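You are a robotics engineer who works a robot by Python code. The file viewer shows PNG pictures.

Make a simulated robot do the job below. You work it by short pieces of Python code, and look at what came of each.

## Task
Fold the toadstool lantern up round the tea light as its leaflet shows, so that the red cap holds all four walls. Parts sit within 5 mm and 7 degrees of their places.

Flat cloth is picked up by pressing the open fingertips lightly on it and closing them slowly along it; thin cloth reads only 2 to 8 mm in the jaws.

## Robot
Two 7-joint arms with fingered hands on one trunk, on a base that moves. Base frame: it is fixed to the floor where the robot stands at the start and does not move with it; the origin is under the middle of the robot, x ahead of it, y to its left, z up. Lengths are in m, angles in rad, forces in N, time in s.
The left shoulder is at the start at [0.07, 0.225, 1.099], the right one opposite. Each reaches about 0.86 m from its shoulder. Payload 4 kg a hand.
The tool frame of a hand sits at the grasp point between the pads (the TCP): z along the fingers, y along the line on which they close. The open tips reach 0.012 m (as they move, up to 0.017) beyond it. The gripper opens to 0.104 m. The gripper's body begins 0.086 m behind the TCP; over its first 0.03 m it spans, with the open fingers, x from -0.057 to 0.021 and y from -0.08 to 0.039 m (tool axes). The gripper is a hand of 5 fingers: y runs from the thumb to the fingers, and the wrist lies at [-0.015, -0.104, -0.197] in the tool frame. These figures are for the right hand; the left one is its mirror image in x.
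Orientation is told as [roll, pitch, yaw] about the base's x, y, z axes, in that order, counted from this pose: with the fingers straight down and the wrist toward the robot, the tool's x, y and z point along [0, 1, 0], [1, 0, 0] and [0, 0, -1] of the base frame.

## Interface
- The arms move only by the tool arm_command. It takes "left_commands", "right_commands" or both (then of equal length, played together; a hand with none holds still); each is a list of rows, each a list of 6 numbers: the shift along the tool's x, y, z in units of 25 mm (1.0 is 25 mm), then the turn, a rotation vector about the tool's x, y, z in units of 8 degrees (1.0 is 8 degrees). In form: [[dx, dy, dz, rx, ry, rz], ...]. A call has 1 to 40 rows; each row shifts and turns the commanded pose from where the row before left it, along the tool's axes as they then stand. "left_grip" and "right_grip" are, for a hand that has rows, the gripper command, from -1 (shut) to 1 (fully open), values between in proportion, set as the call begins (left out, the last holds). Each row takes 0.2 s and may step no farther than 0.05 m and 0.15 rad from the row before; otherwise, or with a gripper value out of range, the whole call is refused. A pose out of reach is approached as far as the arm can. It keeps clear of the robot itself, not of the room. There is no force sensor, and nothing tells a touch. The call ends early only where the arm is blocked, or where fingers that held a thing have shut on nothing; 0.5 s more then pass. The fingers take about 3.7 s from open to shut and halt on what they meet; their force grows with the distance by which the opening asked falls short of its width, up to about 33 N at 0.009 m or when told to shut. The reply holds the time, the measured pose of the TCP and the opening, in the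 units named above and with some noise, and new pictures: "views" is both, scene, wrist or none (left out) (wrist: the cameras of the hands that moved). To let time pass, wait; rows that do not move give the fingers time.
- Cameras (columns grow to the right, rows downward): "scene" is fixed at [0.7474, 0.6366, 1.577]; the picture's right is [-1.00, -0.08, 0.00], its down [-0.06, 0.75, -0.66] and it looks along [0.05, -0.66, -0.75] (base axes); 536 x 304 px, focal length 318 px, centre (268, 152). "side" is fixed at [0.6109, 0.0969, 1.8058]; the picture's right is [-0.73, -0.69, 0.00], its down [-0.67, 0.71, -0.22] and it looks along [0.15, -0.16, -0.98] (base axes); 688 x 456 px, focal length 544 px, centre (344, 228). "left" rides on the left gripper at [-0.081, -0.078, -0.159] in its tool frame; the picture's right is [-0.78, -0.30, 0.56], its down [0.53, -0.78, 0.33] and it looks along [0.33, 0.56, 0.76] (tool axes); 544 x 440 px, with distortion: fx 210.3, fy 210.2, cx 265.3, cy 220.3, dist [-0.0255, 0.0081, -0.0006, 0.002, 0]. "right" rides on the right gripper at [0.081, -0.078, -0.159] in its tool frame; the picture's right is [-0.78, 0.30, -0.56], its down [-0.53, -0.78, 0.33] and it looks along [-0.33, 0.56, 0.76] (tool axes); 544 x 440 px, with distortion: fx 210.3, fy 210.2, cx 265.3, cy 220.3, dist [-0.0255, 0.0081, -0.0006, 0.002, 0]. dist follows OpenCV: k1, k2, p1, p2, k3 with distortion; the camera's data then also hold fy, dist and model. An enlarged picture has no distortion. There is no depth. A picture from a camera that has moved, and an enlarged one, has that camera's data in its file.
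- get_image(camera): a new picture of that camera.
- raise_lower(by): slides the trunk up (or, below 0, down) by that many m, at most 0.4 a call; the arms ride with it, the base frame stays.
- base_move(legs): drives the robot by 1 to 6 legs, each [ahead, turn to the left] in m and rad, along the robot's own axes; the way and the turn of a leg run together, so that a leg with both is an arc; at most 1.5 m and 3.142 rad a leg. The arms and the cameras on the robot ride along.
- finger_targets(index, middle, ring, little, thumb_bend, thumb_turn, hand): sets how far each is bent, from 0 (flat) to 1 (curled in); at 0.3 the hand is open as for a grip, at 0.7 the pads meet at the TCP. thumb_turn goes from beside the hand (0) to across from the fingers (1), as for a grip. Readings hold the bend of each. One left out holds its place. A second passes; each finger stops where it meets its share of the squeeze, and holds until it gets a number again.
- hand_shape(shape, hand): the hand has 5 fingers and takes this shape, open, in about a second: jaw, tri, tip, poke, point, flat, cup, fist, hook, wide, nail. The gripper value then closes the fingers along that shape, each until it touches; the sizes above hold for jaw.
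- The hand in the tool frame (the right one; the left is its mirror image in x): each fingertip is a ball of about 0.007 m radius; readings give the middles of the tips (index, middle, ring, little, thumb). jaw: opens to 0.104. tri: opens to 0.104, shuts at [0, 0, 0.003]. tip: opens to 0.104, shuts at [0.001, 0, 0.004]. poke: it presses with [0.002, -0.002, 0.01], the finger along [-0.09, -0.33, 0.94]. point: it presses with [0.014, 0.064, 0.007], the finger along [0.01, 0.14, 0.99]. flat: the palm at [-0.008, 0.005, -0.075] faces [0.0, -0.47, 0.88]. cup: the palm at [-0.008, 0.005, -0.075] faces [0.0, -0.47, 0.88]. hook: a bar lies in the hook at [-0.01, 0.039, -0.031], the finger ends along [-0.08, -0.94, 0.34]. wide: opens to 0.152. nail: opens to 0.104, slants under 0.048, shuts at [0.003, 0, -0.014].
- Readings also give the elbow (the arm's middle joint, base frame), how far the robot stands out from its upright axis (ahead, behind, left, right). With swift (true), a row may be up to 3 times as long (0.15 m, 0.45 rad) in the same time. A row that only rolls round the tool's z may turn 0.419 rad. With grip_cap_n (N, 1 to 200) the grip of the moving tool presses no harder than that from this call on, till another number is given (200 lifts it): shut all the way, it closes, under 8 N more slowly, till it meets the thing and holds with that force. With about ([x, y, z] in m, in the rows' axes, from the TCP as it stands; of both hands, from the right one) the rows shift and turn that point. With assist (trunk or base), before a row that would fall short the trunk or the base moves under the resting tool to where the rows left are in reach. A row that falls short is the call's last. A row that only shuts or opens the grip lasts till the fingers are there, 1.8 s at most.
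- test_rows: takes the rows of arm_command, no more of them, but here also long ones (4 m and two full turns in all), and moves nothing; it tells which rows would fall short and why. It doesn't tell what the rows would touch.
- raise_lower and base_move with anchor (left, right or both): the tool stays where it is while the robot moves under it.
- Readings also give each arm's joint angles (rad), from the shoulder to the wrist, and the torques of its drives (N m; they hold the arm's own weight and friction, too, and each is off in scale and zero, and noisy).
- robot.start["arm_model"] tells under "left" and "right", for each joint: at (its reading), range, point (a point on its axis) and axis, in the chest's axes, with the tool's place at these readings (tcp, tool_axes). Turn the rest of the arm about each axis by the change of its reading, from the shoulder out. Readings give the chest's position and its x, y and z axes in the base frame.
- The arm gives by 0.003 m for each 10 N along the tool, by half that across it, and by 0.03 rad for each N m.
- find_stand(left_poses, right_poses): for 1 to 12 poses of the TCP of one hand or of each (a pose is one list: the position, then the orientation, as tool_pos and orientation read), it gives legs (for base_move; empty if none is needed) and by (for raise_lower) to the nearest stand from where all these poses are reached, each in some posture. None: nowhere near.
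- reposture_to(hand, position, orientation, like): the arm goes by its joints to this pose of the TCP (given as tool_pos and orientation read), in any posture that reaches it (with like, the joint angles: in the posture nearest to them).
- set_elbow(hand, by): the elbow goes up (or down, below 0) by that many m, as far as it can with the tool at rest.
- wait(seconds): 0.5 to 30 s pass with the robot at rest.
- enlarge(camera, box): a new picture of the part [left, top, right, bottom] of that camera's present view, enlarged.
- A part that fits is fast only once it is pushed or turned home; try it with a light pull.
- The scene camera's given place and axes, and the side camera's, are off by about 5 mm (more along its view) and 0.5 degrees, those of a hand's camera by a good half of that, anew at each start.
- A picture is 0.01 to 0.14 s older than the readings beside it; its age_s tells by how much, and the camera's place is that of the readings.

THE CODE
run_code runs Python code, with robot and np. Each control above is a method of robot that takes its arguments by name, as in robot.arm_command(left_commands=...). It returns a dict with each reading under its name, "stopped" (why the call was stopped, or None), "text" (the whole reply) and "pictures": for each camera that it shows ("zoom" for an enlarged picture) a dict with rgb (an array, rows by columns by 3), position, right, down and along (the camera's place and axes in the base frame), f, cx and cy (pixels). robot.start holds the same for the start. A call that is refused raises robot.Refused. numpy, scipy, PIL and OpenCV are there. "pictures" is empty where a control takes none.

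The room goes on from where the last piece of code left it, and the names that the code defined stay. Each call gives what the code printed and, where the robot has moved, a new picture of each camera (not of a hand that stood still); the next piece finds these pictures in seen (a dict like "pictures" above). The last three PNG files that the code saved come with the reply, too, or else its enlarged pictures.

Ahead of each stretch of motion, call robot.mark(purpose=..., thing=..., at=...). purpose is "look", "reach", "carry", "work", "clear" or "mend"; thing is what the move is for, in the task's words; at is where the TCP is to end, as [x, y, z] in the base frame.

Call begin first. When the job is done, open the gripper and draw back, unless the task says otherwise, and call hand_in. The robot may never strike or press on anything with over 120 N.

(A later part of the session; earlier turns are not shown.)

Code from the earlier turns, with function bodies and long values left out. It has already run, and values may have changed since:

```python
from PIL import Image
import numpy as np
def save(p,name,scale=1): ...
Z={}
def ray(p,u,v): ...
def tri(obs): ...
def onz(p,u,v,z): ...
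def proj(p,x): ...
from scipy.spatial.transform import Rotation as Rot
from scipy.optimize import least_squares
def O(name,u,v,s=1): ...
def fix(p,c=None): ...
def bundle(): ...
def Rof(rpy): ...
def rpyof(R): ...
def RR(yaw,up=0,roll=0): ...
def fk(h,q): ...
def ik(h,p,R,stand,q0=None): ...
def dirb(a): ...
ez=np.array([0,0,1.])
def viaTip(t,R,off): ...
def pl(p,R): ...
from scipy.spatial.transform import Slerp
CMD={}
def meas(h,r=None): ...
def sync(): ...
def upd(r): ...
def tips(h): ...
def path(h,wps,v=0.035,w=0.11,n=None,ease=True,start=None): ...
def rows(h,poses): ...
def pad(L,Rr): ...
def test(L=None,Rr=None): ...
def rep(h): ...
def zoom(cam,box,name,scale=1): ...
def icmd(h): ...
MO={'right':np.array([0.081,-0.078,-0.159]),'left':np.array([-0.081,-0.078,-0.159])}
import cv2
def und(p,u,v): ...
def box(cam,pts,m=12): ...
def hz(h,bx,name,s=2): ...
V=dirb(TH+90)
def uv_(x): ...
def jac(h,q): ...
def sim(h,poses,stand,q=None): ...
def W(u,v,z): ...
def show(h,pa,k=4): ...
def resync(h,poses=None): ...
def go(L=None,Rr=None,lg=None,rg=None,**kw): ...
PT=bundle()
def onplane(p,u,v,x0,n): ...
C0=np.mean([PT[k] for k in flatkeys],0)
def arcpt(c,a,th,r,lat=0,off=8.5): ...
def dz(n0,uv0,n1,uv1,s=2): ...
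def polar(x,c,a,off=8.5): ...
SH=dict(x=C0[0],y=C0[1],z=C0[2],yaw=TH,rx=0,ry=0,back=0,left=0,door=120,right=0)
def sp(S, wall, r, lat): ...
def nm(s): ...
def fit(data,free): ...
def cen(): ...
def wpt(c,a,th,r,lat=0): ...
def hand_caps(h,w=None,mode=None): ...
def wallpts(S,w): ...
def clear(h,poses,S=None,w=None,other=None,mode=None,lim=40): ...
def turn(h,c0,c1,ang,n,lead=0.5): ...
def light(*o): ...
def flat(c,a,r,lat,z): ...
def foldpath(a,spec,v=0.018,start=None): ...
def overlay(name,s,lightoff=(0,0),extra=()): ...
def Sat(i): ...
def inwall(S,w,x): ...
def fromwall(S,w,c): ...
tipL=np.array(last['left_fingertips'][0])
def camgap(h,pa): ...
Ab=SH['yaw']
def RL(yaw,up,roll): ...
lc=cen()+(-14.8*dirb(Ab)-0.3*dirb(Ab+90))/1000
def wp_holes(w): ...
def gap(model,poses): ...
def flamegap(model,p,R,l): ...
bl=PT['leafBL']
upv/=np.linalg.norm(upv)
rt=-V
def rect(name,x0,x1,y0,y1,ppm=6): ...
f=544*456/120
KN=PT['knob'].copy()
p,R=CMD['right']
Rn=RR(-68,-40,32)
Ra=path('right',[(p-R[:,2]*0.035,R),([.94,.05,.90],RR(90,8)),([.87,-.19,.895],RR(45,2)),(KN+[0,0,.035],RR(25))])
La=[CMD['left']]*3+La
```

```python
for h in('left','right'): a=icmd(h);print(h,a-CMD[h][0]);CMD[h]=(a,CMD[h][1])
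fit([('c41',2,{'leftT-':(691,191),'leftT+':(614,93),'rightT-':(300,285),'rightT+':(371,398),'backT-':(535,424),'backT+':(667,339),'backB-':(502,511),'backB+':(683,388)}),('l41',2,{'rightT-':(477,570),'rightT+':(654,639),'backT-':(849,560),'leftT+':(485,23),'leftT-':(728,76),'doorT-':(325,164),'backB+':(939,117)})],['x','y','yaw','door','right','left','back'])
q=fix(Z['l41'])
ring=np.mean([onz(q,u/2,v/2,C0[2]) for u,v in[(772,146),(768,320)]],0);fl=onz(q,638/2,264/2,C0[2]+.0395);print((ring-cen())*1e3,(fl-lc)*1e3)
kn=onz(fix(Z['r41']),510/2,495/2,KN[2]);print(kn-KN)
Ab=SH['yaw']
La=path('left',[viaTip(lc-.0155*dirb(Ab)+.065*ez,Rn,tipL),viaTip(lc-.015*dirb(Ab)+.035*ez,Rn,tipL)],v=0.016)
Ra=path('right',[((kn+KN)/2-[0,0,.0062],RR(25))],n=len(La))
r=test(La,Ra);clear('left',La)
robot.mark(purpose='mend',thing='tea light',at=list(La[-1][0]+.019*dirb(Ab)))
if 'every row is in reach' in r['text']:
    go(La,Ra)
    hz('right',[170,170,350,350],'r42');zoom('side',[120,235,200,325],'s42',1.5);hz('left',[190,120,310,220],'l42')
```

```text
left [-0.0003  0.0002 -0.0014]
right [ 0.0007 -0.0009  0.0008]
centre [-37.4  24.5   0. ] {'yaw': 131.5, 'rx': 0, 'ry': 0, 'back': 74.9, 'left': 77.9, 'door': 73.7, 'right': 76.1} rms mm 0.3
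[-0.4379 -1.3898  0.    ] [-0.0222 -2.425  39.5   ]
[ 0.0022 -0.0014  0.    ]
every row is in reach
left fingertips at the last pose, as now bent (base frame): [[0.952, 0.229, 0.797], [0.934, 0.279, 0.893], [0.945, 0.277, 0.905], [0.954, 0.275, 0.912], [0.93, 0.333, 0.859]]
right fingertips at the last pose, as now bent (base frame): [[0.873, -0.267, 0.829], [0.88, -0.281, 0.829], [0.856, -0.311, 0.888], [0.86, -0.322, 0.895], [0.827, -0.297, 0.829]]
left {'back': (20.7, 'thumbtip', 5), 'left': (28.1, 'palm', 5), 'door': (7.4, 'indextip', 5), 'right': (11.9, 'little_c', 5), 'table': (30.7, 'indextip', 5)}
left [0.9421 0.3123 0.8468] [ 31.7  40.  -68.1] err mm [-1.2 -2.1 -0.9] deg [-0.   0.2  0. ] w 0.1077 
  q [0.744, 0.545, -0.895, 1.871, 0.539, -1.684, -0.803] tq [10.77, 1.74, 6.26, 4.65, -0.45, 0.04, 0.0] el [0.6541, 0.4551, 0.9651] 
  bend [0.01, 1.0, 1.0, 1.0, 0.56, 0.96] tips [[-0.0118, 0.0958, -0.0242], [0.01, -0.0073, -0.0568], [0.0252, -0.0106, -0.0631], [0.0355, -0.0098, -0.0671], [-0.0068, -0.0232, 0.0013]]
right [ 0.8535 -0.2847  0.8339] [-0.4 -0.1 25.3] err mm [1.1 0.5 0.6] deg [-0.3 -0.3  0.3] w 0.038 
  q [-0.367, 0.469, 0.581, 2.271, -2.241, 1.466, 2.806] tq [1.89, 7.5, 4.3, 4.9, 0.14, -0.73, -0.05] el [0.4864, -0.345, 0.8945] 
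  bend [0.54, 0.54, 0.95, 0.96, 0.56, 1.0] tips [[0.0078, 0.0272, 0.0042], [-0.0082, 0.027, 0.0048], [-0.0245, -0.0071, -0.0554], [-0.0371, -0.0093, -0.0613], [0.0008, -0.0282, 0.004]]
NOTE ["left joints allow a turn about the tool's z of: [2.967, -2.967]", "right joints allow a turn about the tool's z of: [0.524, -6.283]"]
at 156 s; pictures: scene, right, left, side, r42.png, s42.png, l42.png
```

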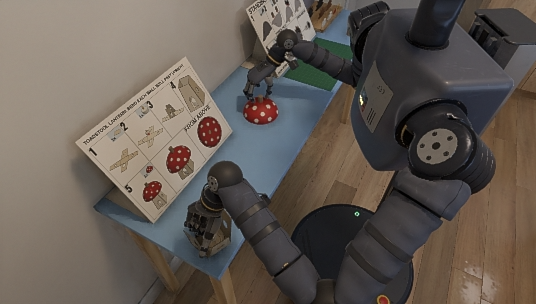

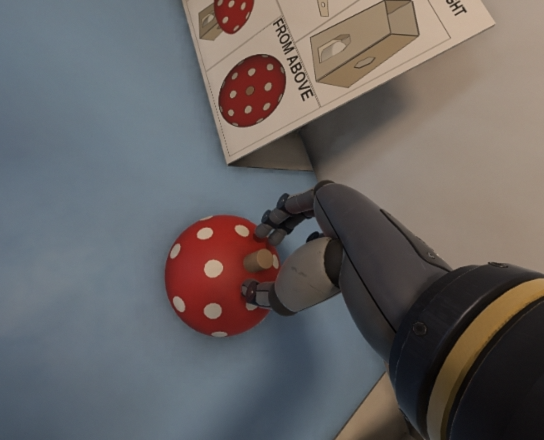

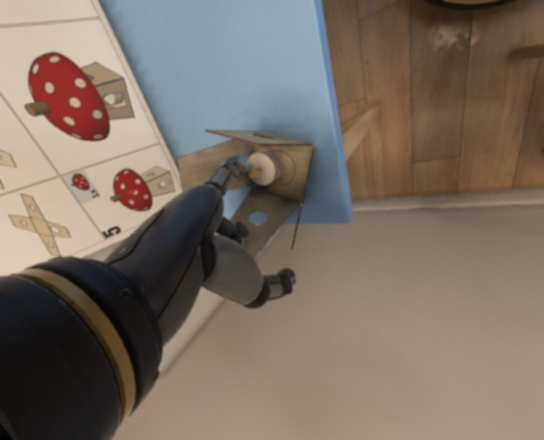

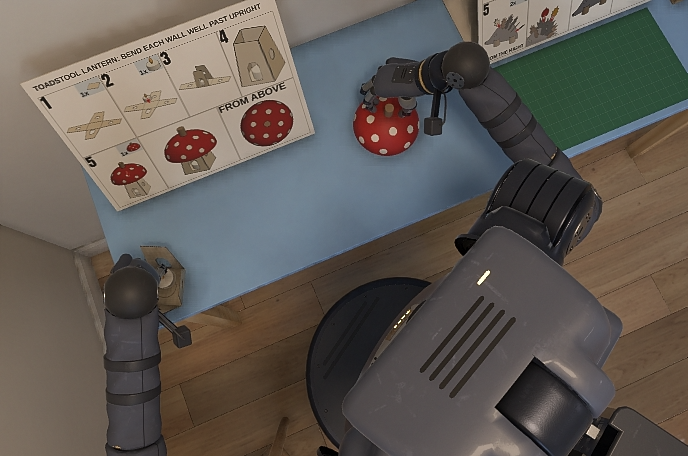

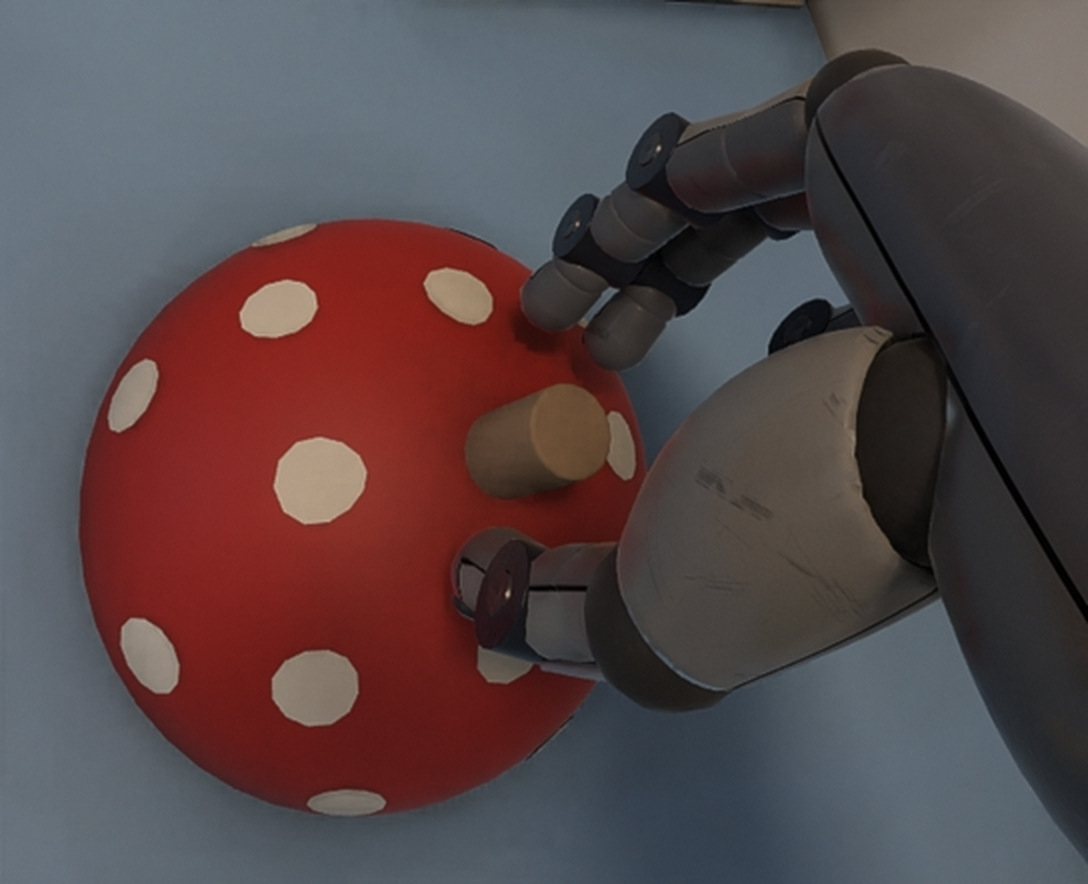

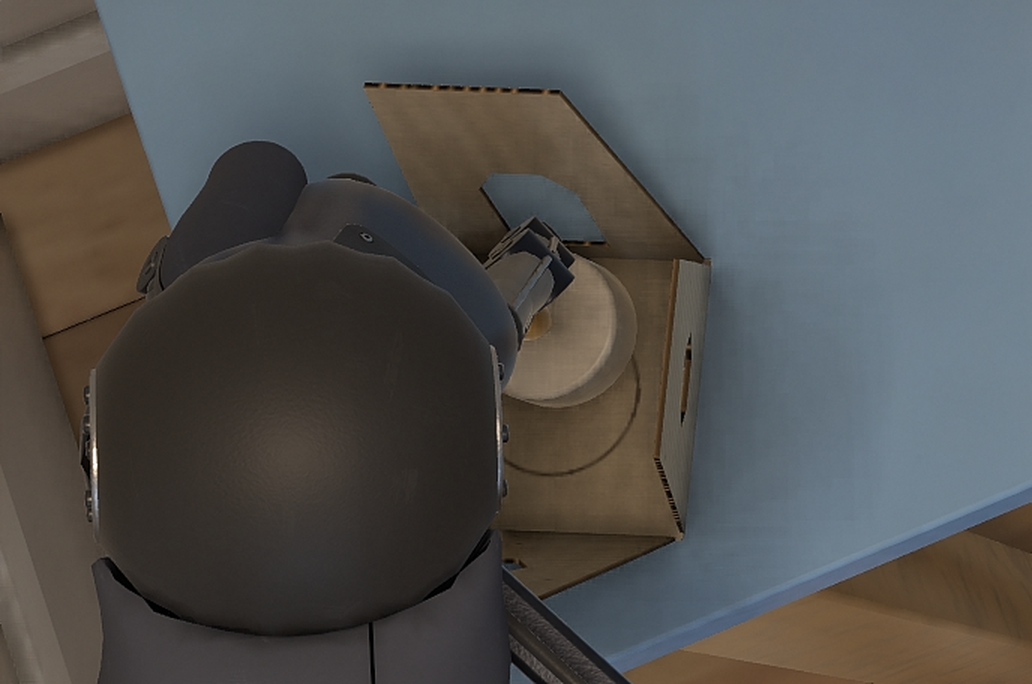

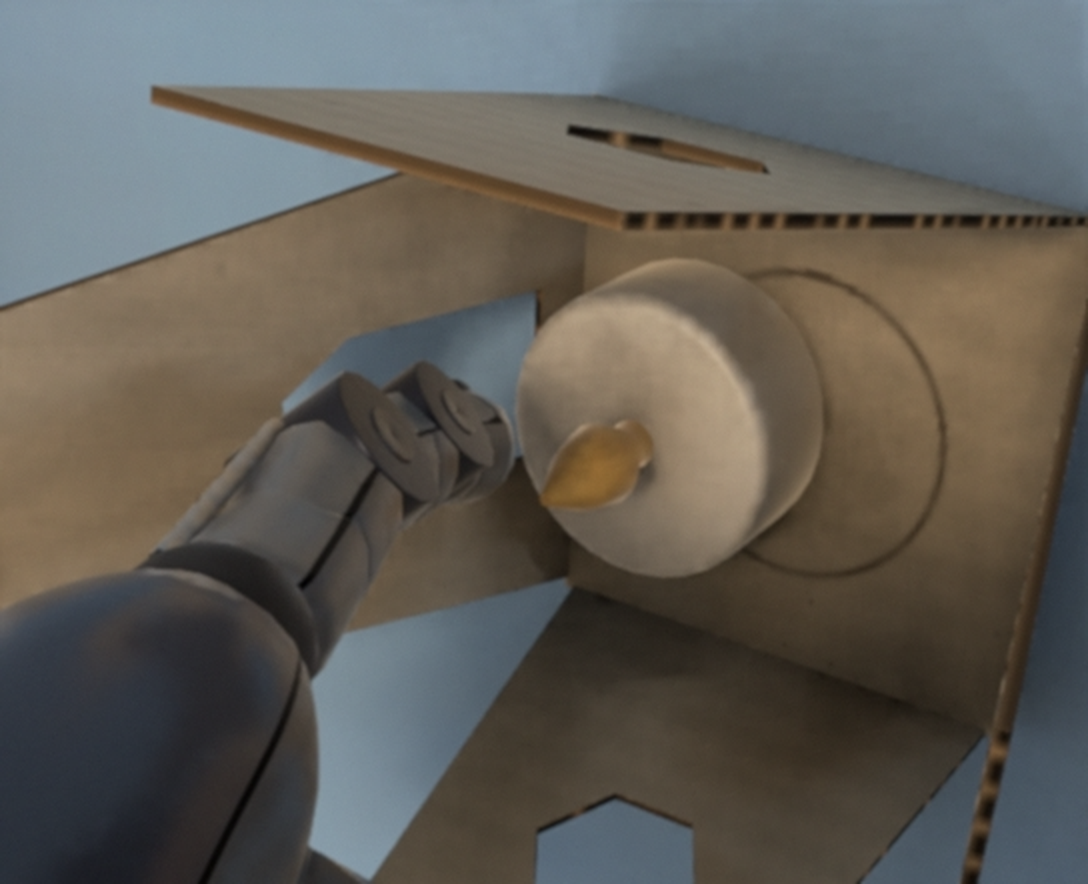

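```python
q=fix(Z['l42']);b=onz(q,465/2,447/2,C0[2]+.035);fl=onz(q,543/2,501/2,C0[2]+.0395);d=(b-fl)*1e3;print(d@dirb(Ab),d@dirb(Ab+90))
p,R=CMD['right'];print(R.T@(onz(fix(Z['r42']),570/2,432/2,KN[2])-p))
p,R=CMD['left'];lat=-float(np.clip(d@dirb(Ab+90),-2,2))/1e3
La=path('left',[(p+.003*dirb(Ab)+lat*dirb(Ab+90)-.003*ez,R),(p+.016*dirb(Ab)+lat*dirb(Ab+90)-.003*ez,R)],v=0.004)
clear('left',La)
go(La,[CMD['right']],rg=0.0,grip_cap_n=14)
hz('right',[170,170,350,350],'r43');zoom('side',[120,235,200,325],'s43',1.5);hz('left',[190,120,310,220],'l43')
```

```text
-14.41035297776973 1.2346620607067627
[-0.0003 -0.0007 -0.0062]
left {'back': (20.6, 'thumbtip', 0), 'left': (27.9, 'palm', 0), 'door': (8.3, 'indextip', 0), 'right': (8.7, 'little_c', 3), 'table': (27.7, 'indextip', 5)}
left [0.9334 0.327  0.8457] [ 31.8  40.  -68.3] err mm [-0.2 -0.2  1. ] deg [-0.   0.2 -0.2] w 0.1087 
  q [0.719, 0.593, -0.878, 1.908, 0.553, -1.67, -0.81] tq [11.2, 1.31, 5.92, 3.86, -0.49, -0.05, -0.02] el [0.6448, 0.4687, 0.9646] 
  bend [0.0, 1.0, 1.0, 1.0, 0.55, 0.96] tips [[-0.012, 0.0963, -0.0239], [0.01, -0.0073, -0.0568], [0.0252, -0.0106, -0.0631], [0.0355, -0.0098, -0.0671], [-0.0075, -0.0256, 0.0012]]
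right [ 0.8534 -0.2847  0.8344] [-0.3 -0.1 25.3] err mm [1.  0.5 1.1] deg [-0.2 -0.2  0.3] w 0.0048 
  q [-0.367, 0.469, 0.583, 2.272, -2.241, 1.466, 2.806] tq [2.0, 7.33, 4.27, 4.66, 0.22, -0.81, -0.08] el [0.4864, -0.345, 0.8945] 
  bend [0.65, 0.66, 0.96, 0.97, 0.68, 1.0] tips [[0.0105, 0.0113, 0.0048], [-0.009, 0.0139, 0.0045], [-0.0244, -0.0071, -0.0566], [-0.0357, -0.008, -0.0633], [-0.0002, -0.0113, 0.0035]]
NOTE ["left joints allow a turn about the tool's z of: [3.142, -3.142]", "right joints allow a turn about the tool's z of: [0.524, -6.283]"]
at 157 s; pictures: scene, right, left, side, r43.png, s43.png, l43.png
```

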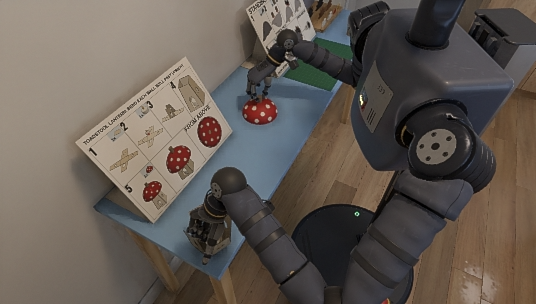

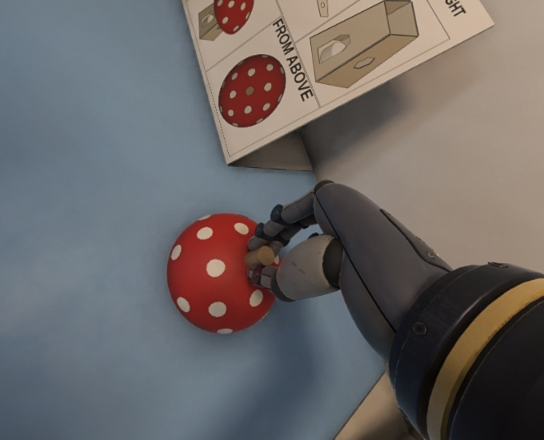

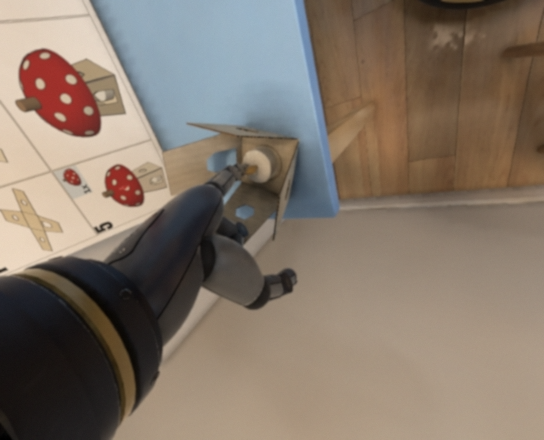

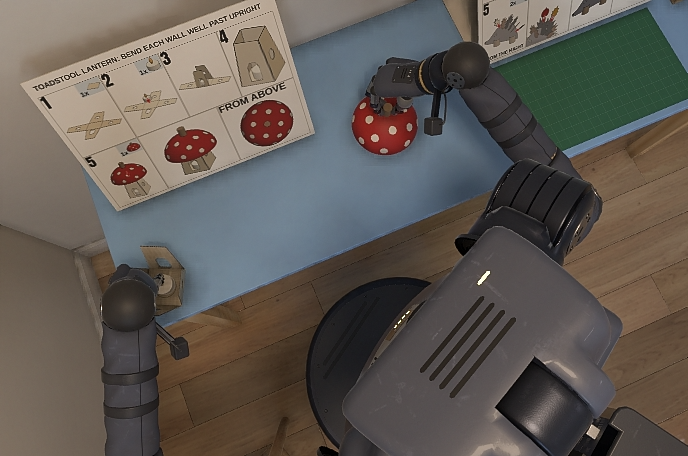

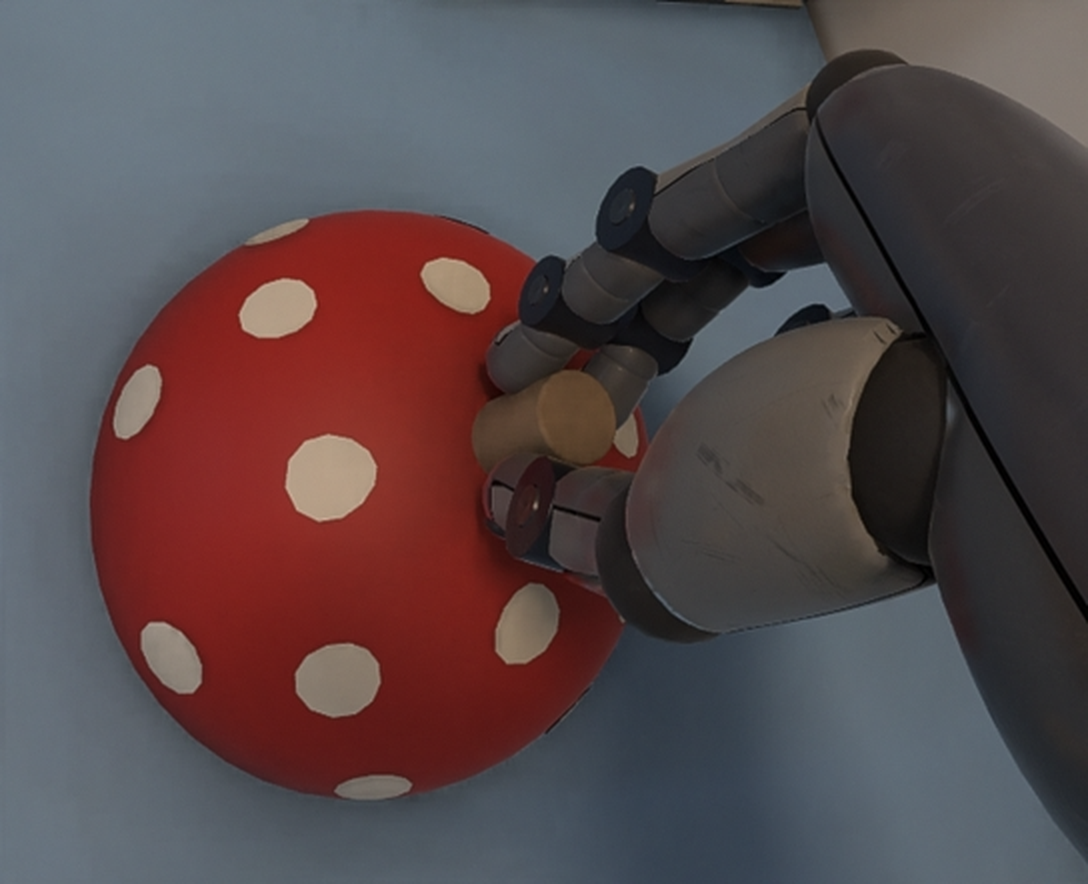

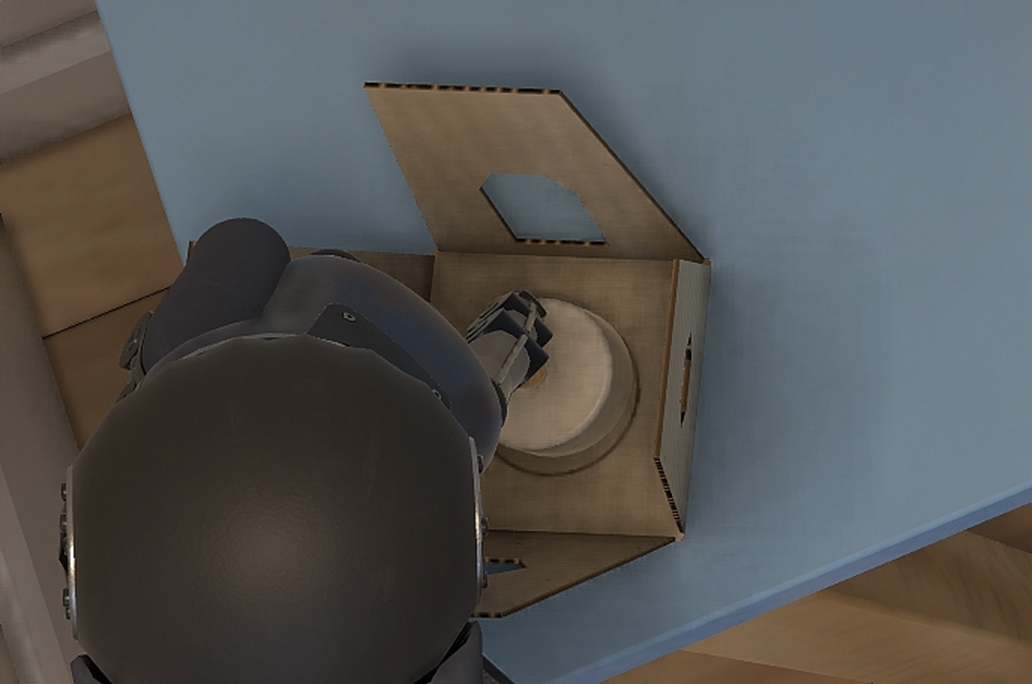

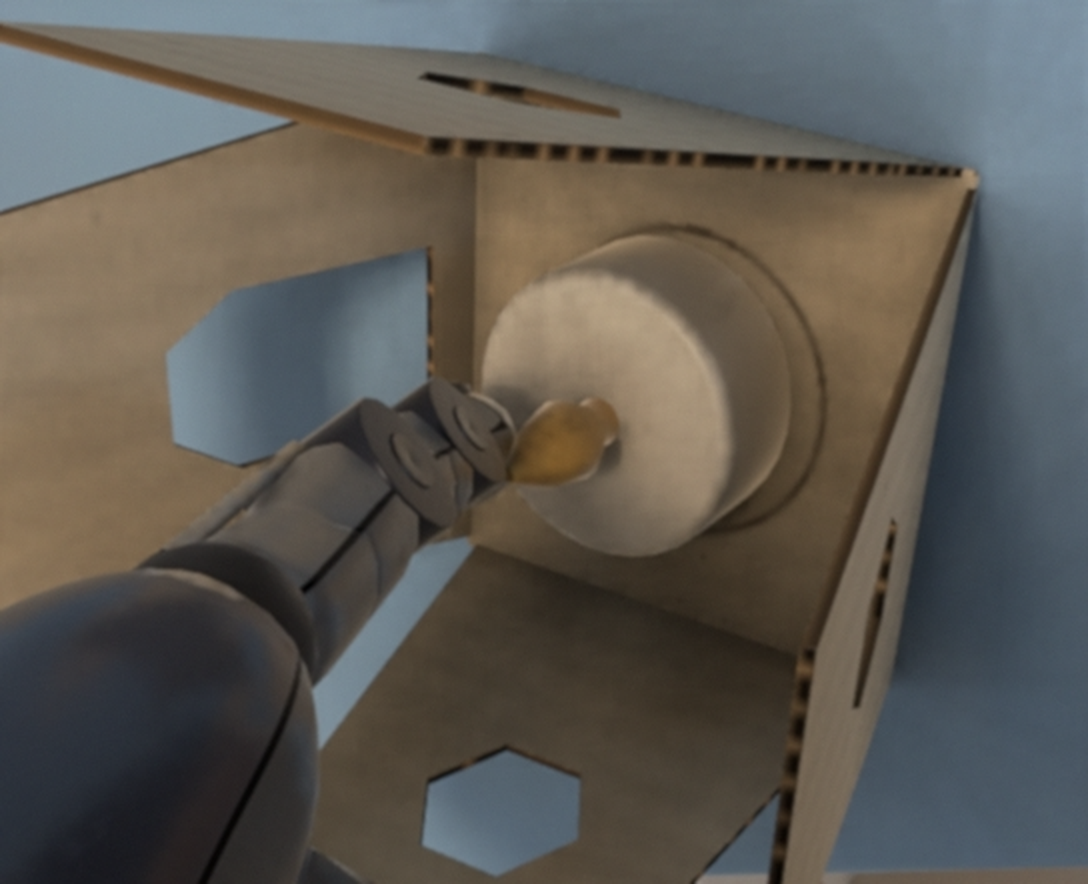

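```python
zoom('side',[120,235,200,325],'s44',1)
zoom('scene',[170,195,255,270],'c44',1)
c=cen()
bx=box('left',[c+dirb(a)*.065+ez*z for a in range(0,360,45) for z in (0,.09)])
print(bx)
hz('left',bx,'l44')
print(Z['s44']['rgb'].shape,Z['c44']['rgb'].shape,Z['l44']['rgb'].shape)
t=CMD['left'][0]+CMD['left'][1]@tipL
d=(t-c)*1000;print(d@dirb(Ab),d@dirb(Ab+90),d[2])
```

```text
[np.float64(150.93241945915693), np.float64(88.94903497028263), np.float64(330.48446307979395), np.float64(265.08565221406127)]
(456, 688, 3) (304, 536, 3) (442, 544, 3)
-13.818380157696168 -1.5540846405652886 32.00000000000003
at 157 s; pictures: s44.png, c44.png, l44.png
```

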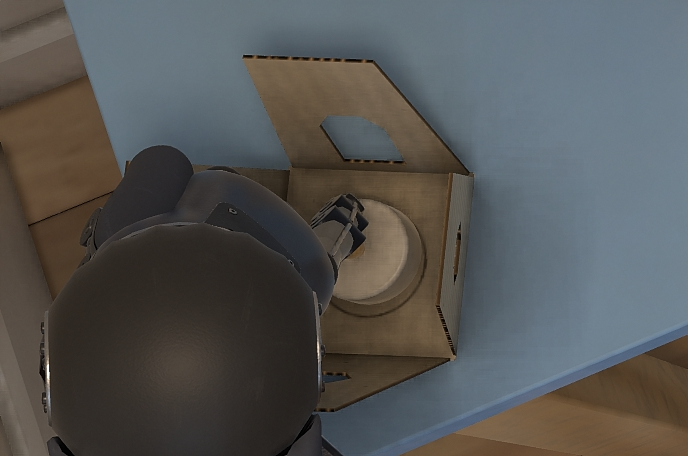

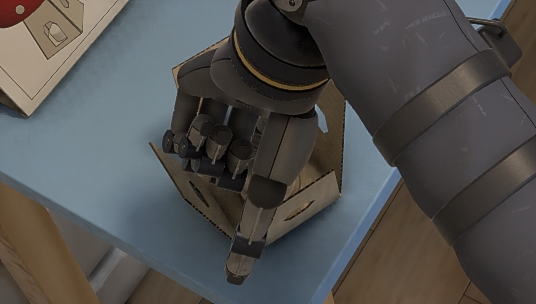

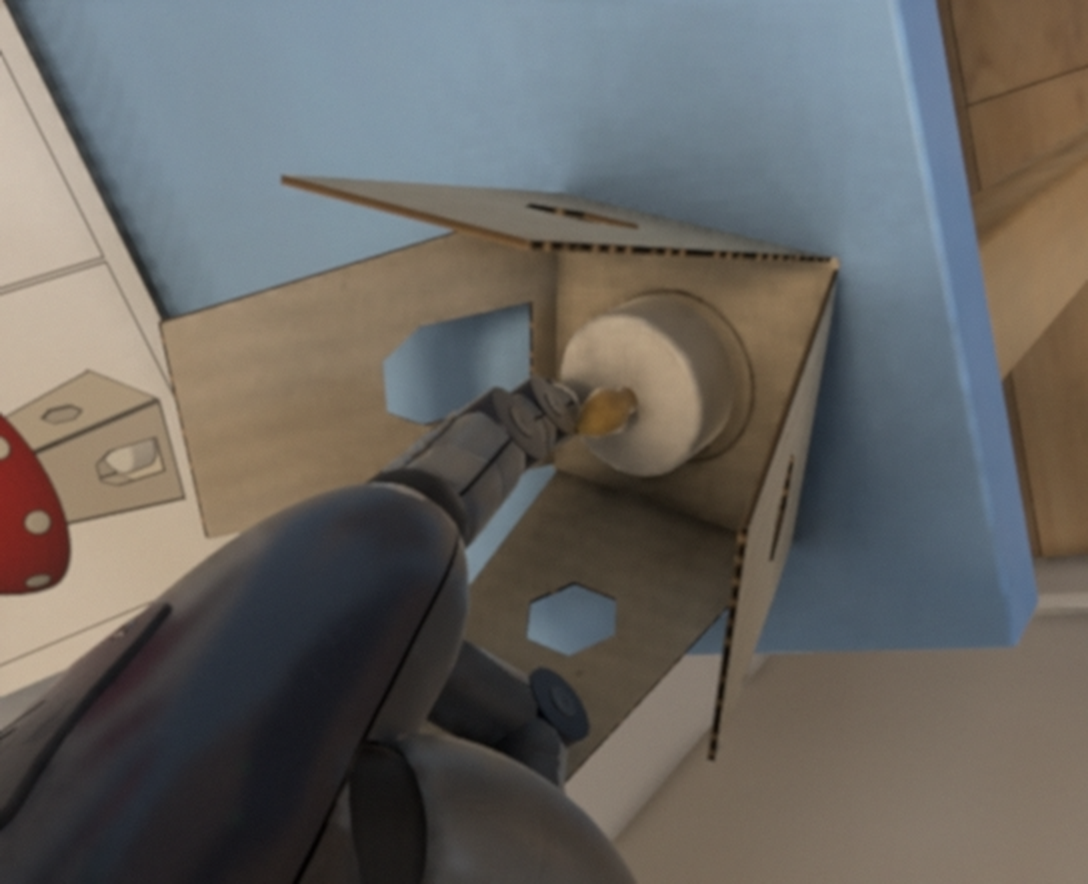

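```python
p,R=CMD['left'];pt=p+dirb(Ab)*0.003
robot.mark(purpose='mend',thing='tea light',at=[float(a) for a in pt])
go(path('left',[(pt,R)],n=3))
hz('left',[215,125,320,200],'l45')
zoom('side',[135,255,190,310],'s45',1)
```

```text
left [0.9311 0.3296 0.845 ] [ 31.7  40.1 -68.2] err mm [-0.5  0.1  0.3] deg [ 0.   0.2 -0.1] w 0.1087 
  q [0.714, 0.602, -0.876, 1.915, 0.555, -1.667, -0.81] tq [10.85, 1.79, 6.08, 4.35, -0.49, 0.0, 0.02] el [0.6398, 0.4712, 0.9665] 
  bend [0.0, 1.0, 1.0, 1.0, 0.55, 0.95] tips [[-0.012, 0.0963, -0.0239], [0.01, -0.0073, -0.0568], [0.0252, -0.0106, -0.0631], [0.0355, -0.0098, -0.0671], [-0.0075, -0.0256, 0.0012]]
NOTE ["left joints allow a turn about the tool's z of: [3.142, -3.142]"]
at 158 s; pictures: scene, side, l45.png, s45.png
```

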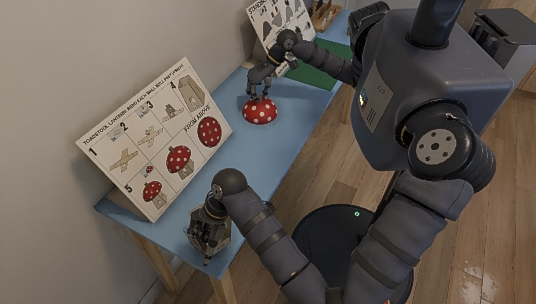

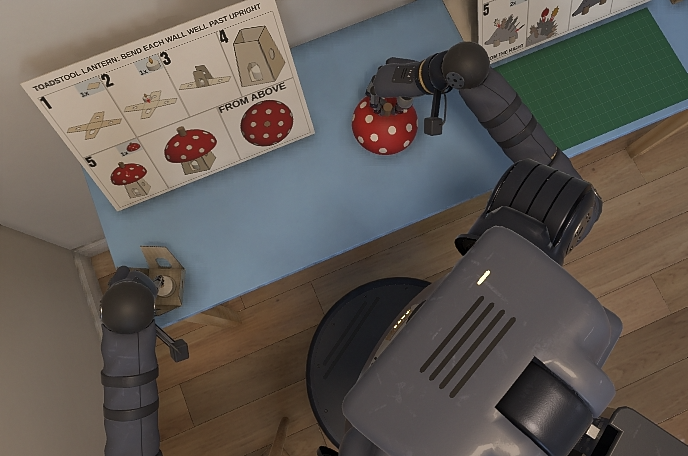

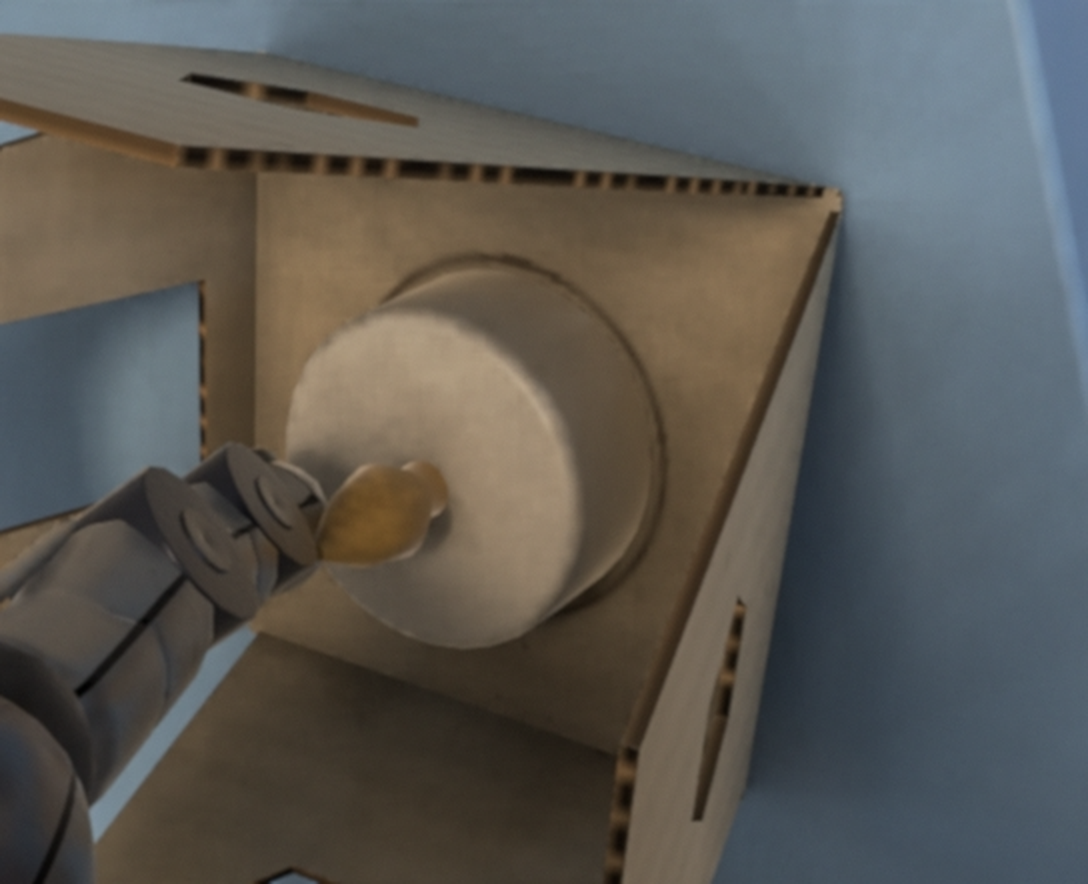

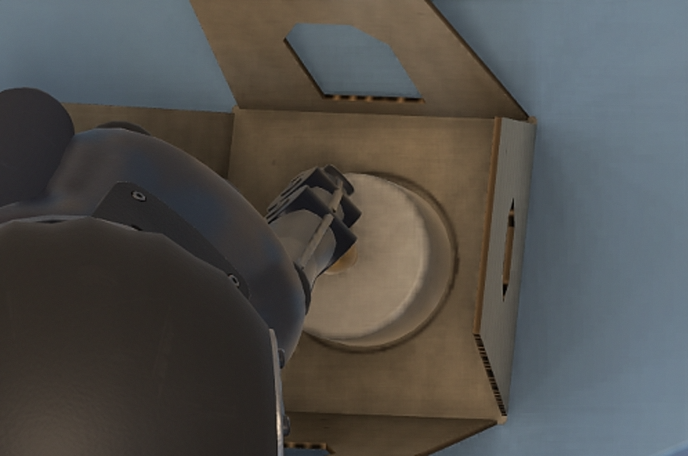

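```python
p,R=CMD['right']
bx=box('right',[np.array([p[0],p[1],0.7605])+dirb(a)*.07 for a in range(0,360,30)]+[p+ez*.03])
print(bx)
hz('right',bx,'r46')
zoom('side',[340,70,430,165],'s46',1)
zoom('scene',[230,75,290,130],'c46',2)
rep('right')
```

```text
[np.float64(149.71987123060802), np.float64(203.0433411898345), np.float64(293.7731737453058), np.float64(349.26902865617967)]
right [ 0.8534 -0.2847  0.8341] [-0.3 -0.1 25.3] err mm [1.  0.5 0.8] deg [-0.3 -0.2  0.3] w 0.006 
  q [-0.367, 0.469, 0.581, 2.272, -2.241, 1.466, 2.806] tq [2.5, 8.22, 4.26, 4.67, 0.17, -0.8, -0.04] el [0.4864, -0.345, 0.8945] 
  bend [0.66, 0.66, 1.0, 1.0, 0.68, 1.0] tips [[0.0105, 0.0113, 0.0048], [-0.0103, 0.012, 0.0044], [-0.0246, -0.0054, -0.065], [-0.0373, -0.0057, -0.0695], [-0.0005, -0.0119, 0.0029]]
at 158 s; pictures: r46.png, s46.png, c46.png
```

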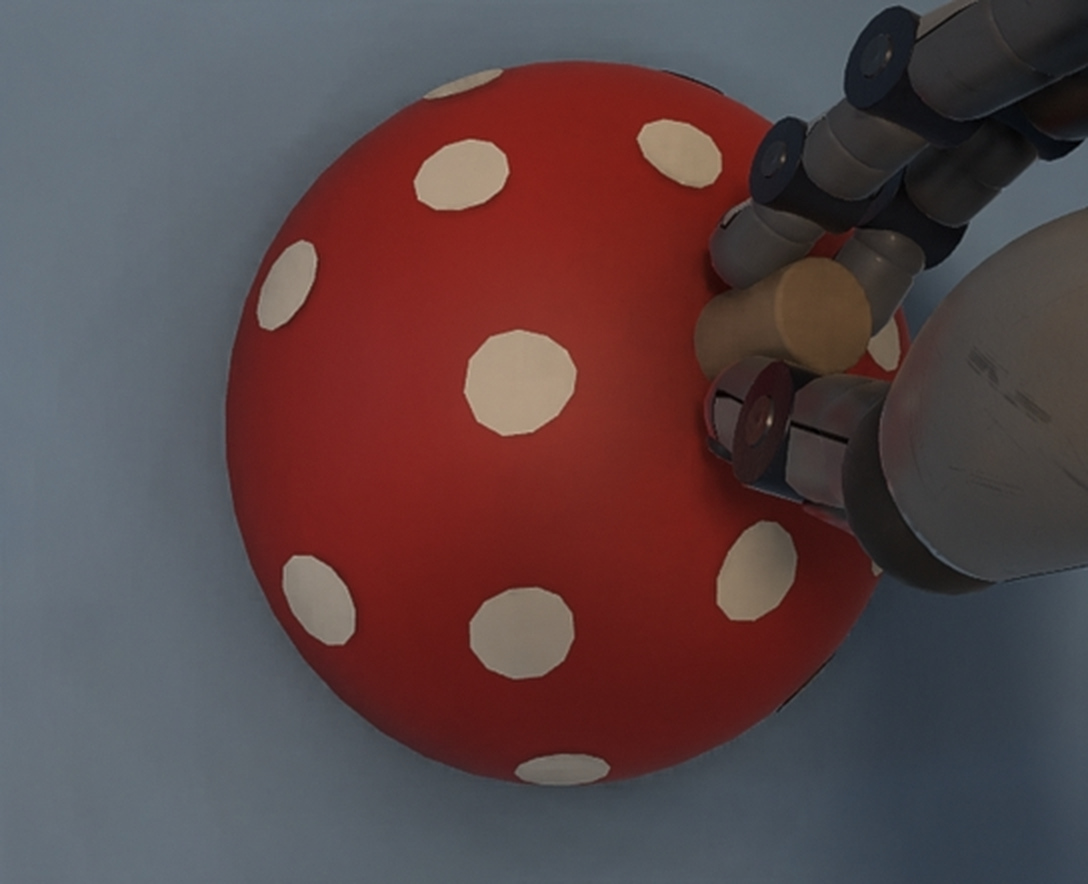

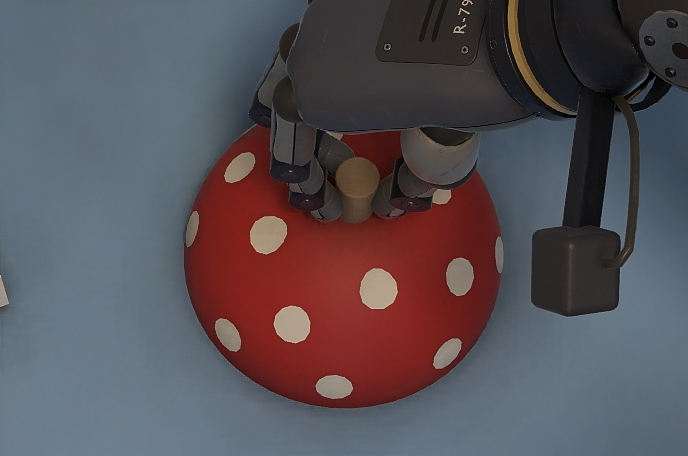

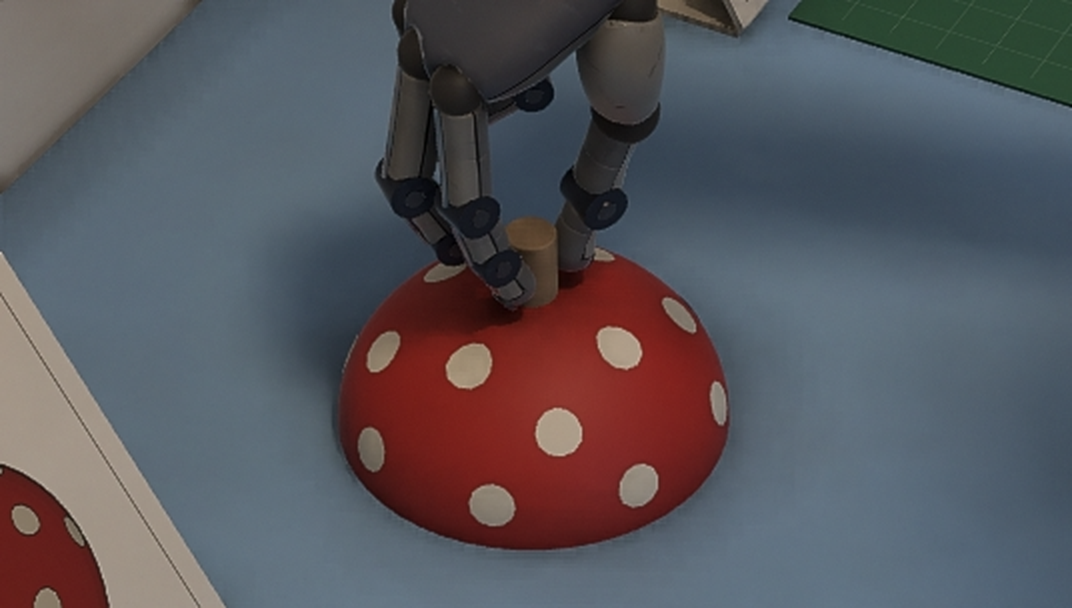

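```python
obs={'r46':(2,[(0,0,520,383),(0,-90,680,153),(0,90,757,571),(1,-45,461,174),(1,45,522,632),(2,-22.5,288,285),(2,22.5,319,600),(2,67.5,562,769),(2,-67.5,463,84)]),
's46':(1,[(0,0,378,288),(0,-90,268,234),(1,-45,292,324),(1,45,459,276),(1,-135,239,167),(2,-22.5,334,386),(2,-67.5,228,334),(2,22.5,447,353),(2,-112.5,192,228),(2,67.5,499,255)]),
'c46':(2,[(0,0,619,347),(0,-90,469,366),(1,-45,559,432),(1,45,679,314),(1,-135,383,351),(2,-22.5,639,485),(2,-67.5,491,505),(2,22.5,718,403),(2,-112.5,370,448)])}
def spot(x,k,a): return np.array([x[0],x[1],0.7605])+dirb(x[2]+a+(0 if k==0 else x[8+k]))*x[3+2*k]/1000+ez*x[4+2*k]/1000
def res(x):
    r=list(x[11:]/0.001)
    for i,(n,(s,L)) in enumerate(obs.items()):
        q=fix(Z[n])
        for k,a,u,v in L:
            X=spot(x,k,a)+x[11+3*i:14+3*i];r+=list((proj(q,X)-np.array([u,v])/s)*((X-q['position'])@q['along'])/q['f']/0.0004)
    return r
s=least_squares(res,np.r_[.854,-.284,150,35,48,50,35,62,20,0,0,np.zeros(9)],x_scale=[.001,.001]+[1]*9+[.001]*9)
print(s.x.round(4),0.4*np.sqrt(np.mean(s.fun**2)))
CAPM=s.x.copy()
p,R=CMD['right'];capT=R.T@(np.array([s.x[0],s.x[1],.7605])-p);print('rim centre in tool',capT)
```

```text
[  0.8553  -0.2847 150.5955  35.6421  46.7797  51.1638  36.0834  64.9021  15.7449  -0.1885   0.222    0.0004  -0.0004   0.0002  -0.0002   0.0004  -0.0004
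  -0.0002   0.       0.0002] 0.1498939631001219
rim centre in tool [-0.0008  0.0028  0.0728]
at 158 s; pictures: none, as the robot has not moved
```

```python
c=cen();pl,Rl=CMD['left']
def capPose(rim,R): return np.array(rim)-R@capT,R
Rs=Rot.from_rotvec(np.radians(14)*ez).as_matrix()@Rot.from_rotvec(np.radians(32)*dirb(11-90)).as_matrix()@Rl
cam=np.array([0.645,0.33,0.835]);ps=cam-Rs@MO['left']
print(ps,np.degrees(rpyof(Rs)),'look',Rs@[.33,.56,.76],'tip',ps+Rs@tipL,uv_(ps+Rs@tipL))
p1=pl-dirb(Ab)*.003+ez*.008;p2=pl+ez*.05-dirb(Ab)*.002;p3=pl+ez*.088+dirb(165)*.02
Rm=Slerp([0,1],Rot.from_matrix([Rl,Rs]))(0.45).as_matrix()
t3=p3+Rl@tipL;ts=ps+Rs@tipL
tm=t3+(ts-t3)*0.8;tm[2]=t3[2]-.005
La=path('left',[(p1,Rl),(p2,Rl),(p3,Rl),viaTip(tm,Rm,tipL),(ps,Rs)],n=18)
pr,Rr0=CMD['right'];rim0=pr+Rr0@capT;print(uv_(rim0))
rimE=c+dirb(258)*.15+ez*.135
Ra=path('right',[capPose(rim0+ez*.04,Rr0),capPose(rim0+ez*.11+dirb(95)*.08,RR(35)),capPose(rimE,RR(65))],n=18)
test(La,Ra);show('left',La,3);show('right',Ra,3);camgap('left',La);camgap('right',Ra)
clear('left',La,other=Ra);clear('right',Ra)
for i in range(0,18): clear('left',La[i:i+1],lim=25)
```

```text
[0.8063 0.4367 0.8124] [ 68.0508  27.8823 -33.2913] look [ 0.877   0.415  -0.2424] tip [0.8616 0.3683 0.7659] [-149.1  103.8    3.9]
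[ 102.1 -499.1   -1.6]
right hand would fall short: row 8, 9, 10, 11, 13 (row 8: joint 4, 6, 7 at its end (1 is at the shoulder); short by 0.02 m and 0.035 rad; another posture of the arm reaches the last pose; with assist the robot looks for a place from which the rows are in reach)
left fingertips at the last pose, as now bent (base frame): [[0.861, 0.368, 0.766], [0.786, 0.391, 0.843], [0.79, 0.388, 0.859], [0.795, 0.386, 0.869], [0.783, 0.45, 0.817]]
right fingertips at the last pose, as now bent (base frame): [[0.895, 0.117, 0.964], [0.913, 0.109, 0.965], [0.919, 0.087, 1.034], [0.93, 0.082, 1.039], [0.894, 0.092, 0.966]]
   left [ 0.74  0.59 -0.87  1.91  0.57 -1.69 -0.81] [0.645 0.468 0.968]
   left [ 0.81  0.59 -0.83  1.96  0.64 -1.8  -0.81] [0.66  0.47  0.984]
   left [ 0.78  0.68 -0.77  2.14  0.66 -1.87 -0.76] [0.638 0.495 0.992]
   left [ 0.57  0.97 -0.66  2.34  0.58 -1.68 -0.69] [0.55  0.55  1.013]
   left [ 0.36  1.09 -0.68  2.44  0.29 -1.54 -0.52] [0.5   0.563 1.021]
   left [ 0.14  1.07 -0.79  2.37 -0.13 -1.4  -0.33] [0.468 0.553 1.002]
   left [ 0.07  1.02 -0.84  2.28 -0.32 -1.35 -0.23] [0.458 0.543 0.985]
   right [-0.34  0.5   0.6   2.29 -2.22  1.51  2.85] [ 0.493 -0.354  0.895]
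   right [-0.24  0.6   0.62  2.38 -2.09  1.66  2.96] [ 0.53  -0.378  0.908]
   right [-0.01  0.7   0.36  2.49 -2.05  1.75  3.18] [ 0.595 -0.39   0.922]
   right [ 0.3   0.68 -0.05  2.48 -2.11  1.79  3.32] [ 0.673 -0.364  0.929]
   right [ 0.57  0.5  -0.38  2.35 -2.21  1.82  3.34] [ 0.74  -0.298  0.932]
   right [ 0.72  0.32 -0.57  2.16 -2.28  1.78  3.29] [ 0.778 -0.235  0.941]
   right [ 0.77  0.24 -0.63  2.04 -2.3   1.75  3.24] [ 0.791 -0.206  0.949]
camera to forearm axis [74, 73, 71, 70, 68, 68, 71, 74, 77, 82, 87, 91, 96, 100, 103, 105, 106, 106]
camera to forearm axis [102, 103, 102, 103, 104, 105, 106, 106, 106, 106, 106, 106, 106, 106, 106, 106, 106, 106]
left {'back': (22.9, 'indextip', 7), 'left': (32.8, 'palm', 0), 'door': (24.8, 'indextip', 0), 'right': (18.8, 'little_c', 0), 'table': (37.7, 'indextip', 0), 'other': (242.0, 'wrist', 17)}
right {}
left {'door': (24.8, 'indextip', 0), 'right': (18.8, 'little_c', 0)}
left {}
left {}
left {}
left {}
left {}
left {}
left {'back': (22.9, 'indextip', 0)}
left {'back': (23.4, 'indextip', 0)}
left {}
left {}
left {}
left {}
left {}
left {}
left {}
left {}
left {}
at 158 s; pictures: scene, side
```

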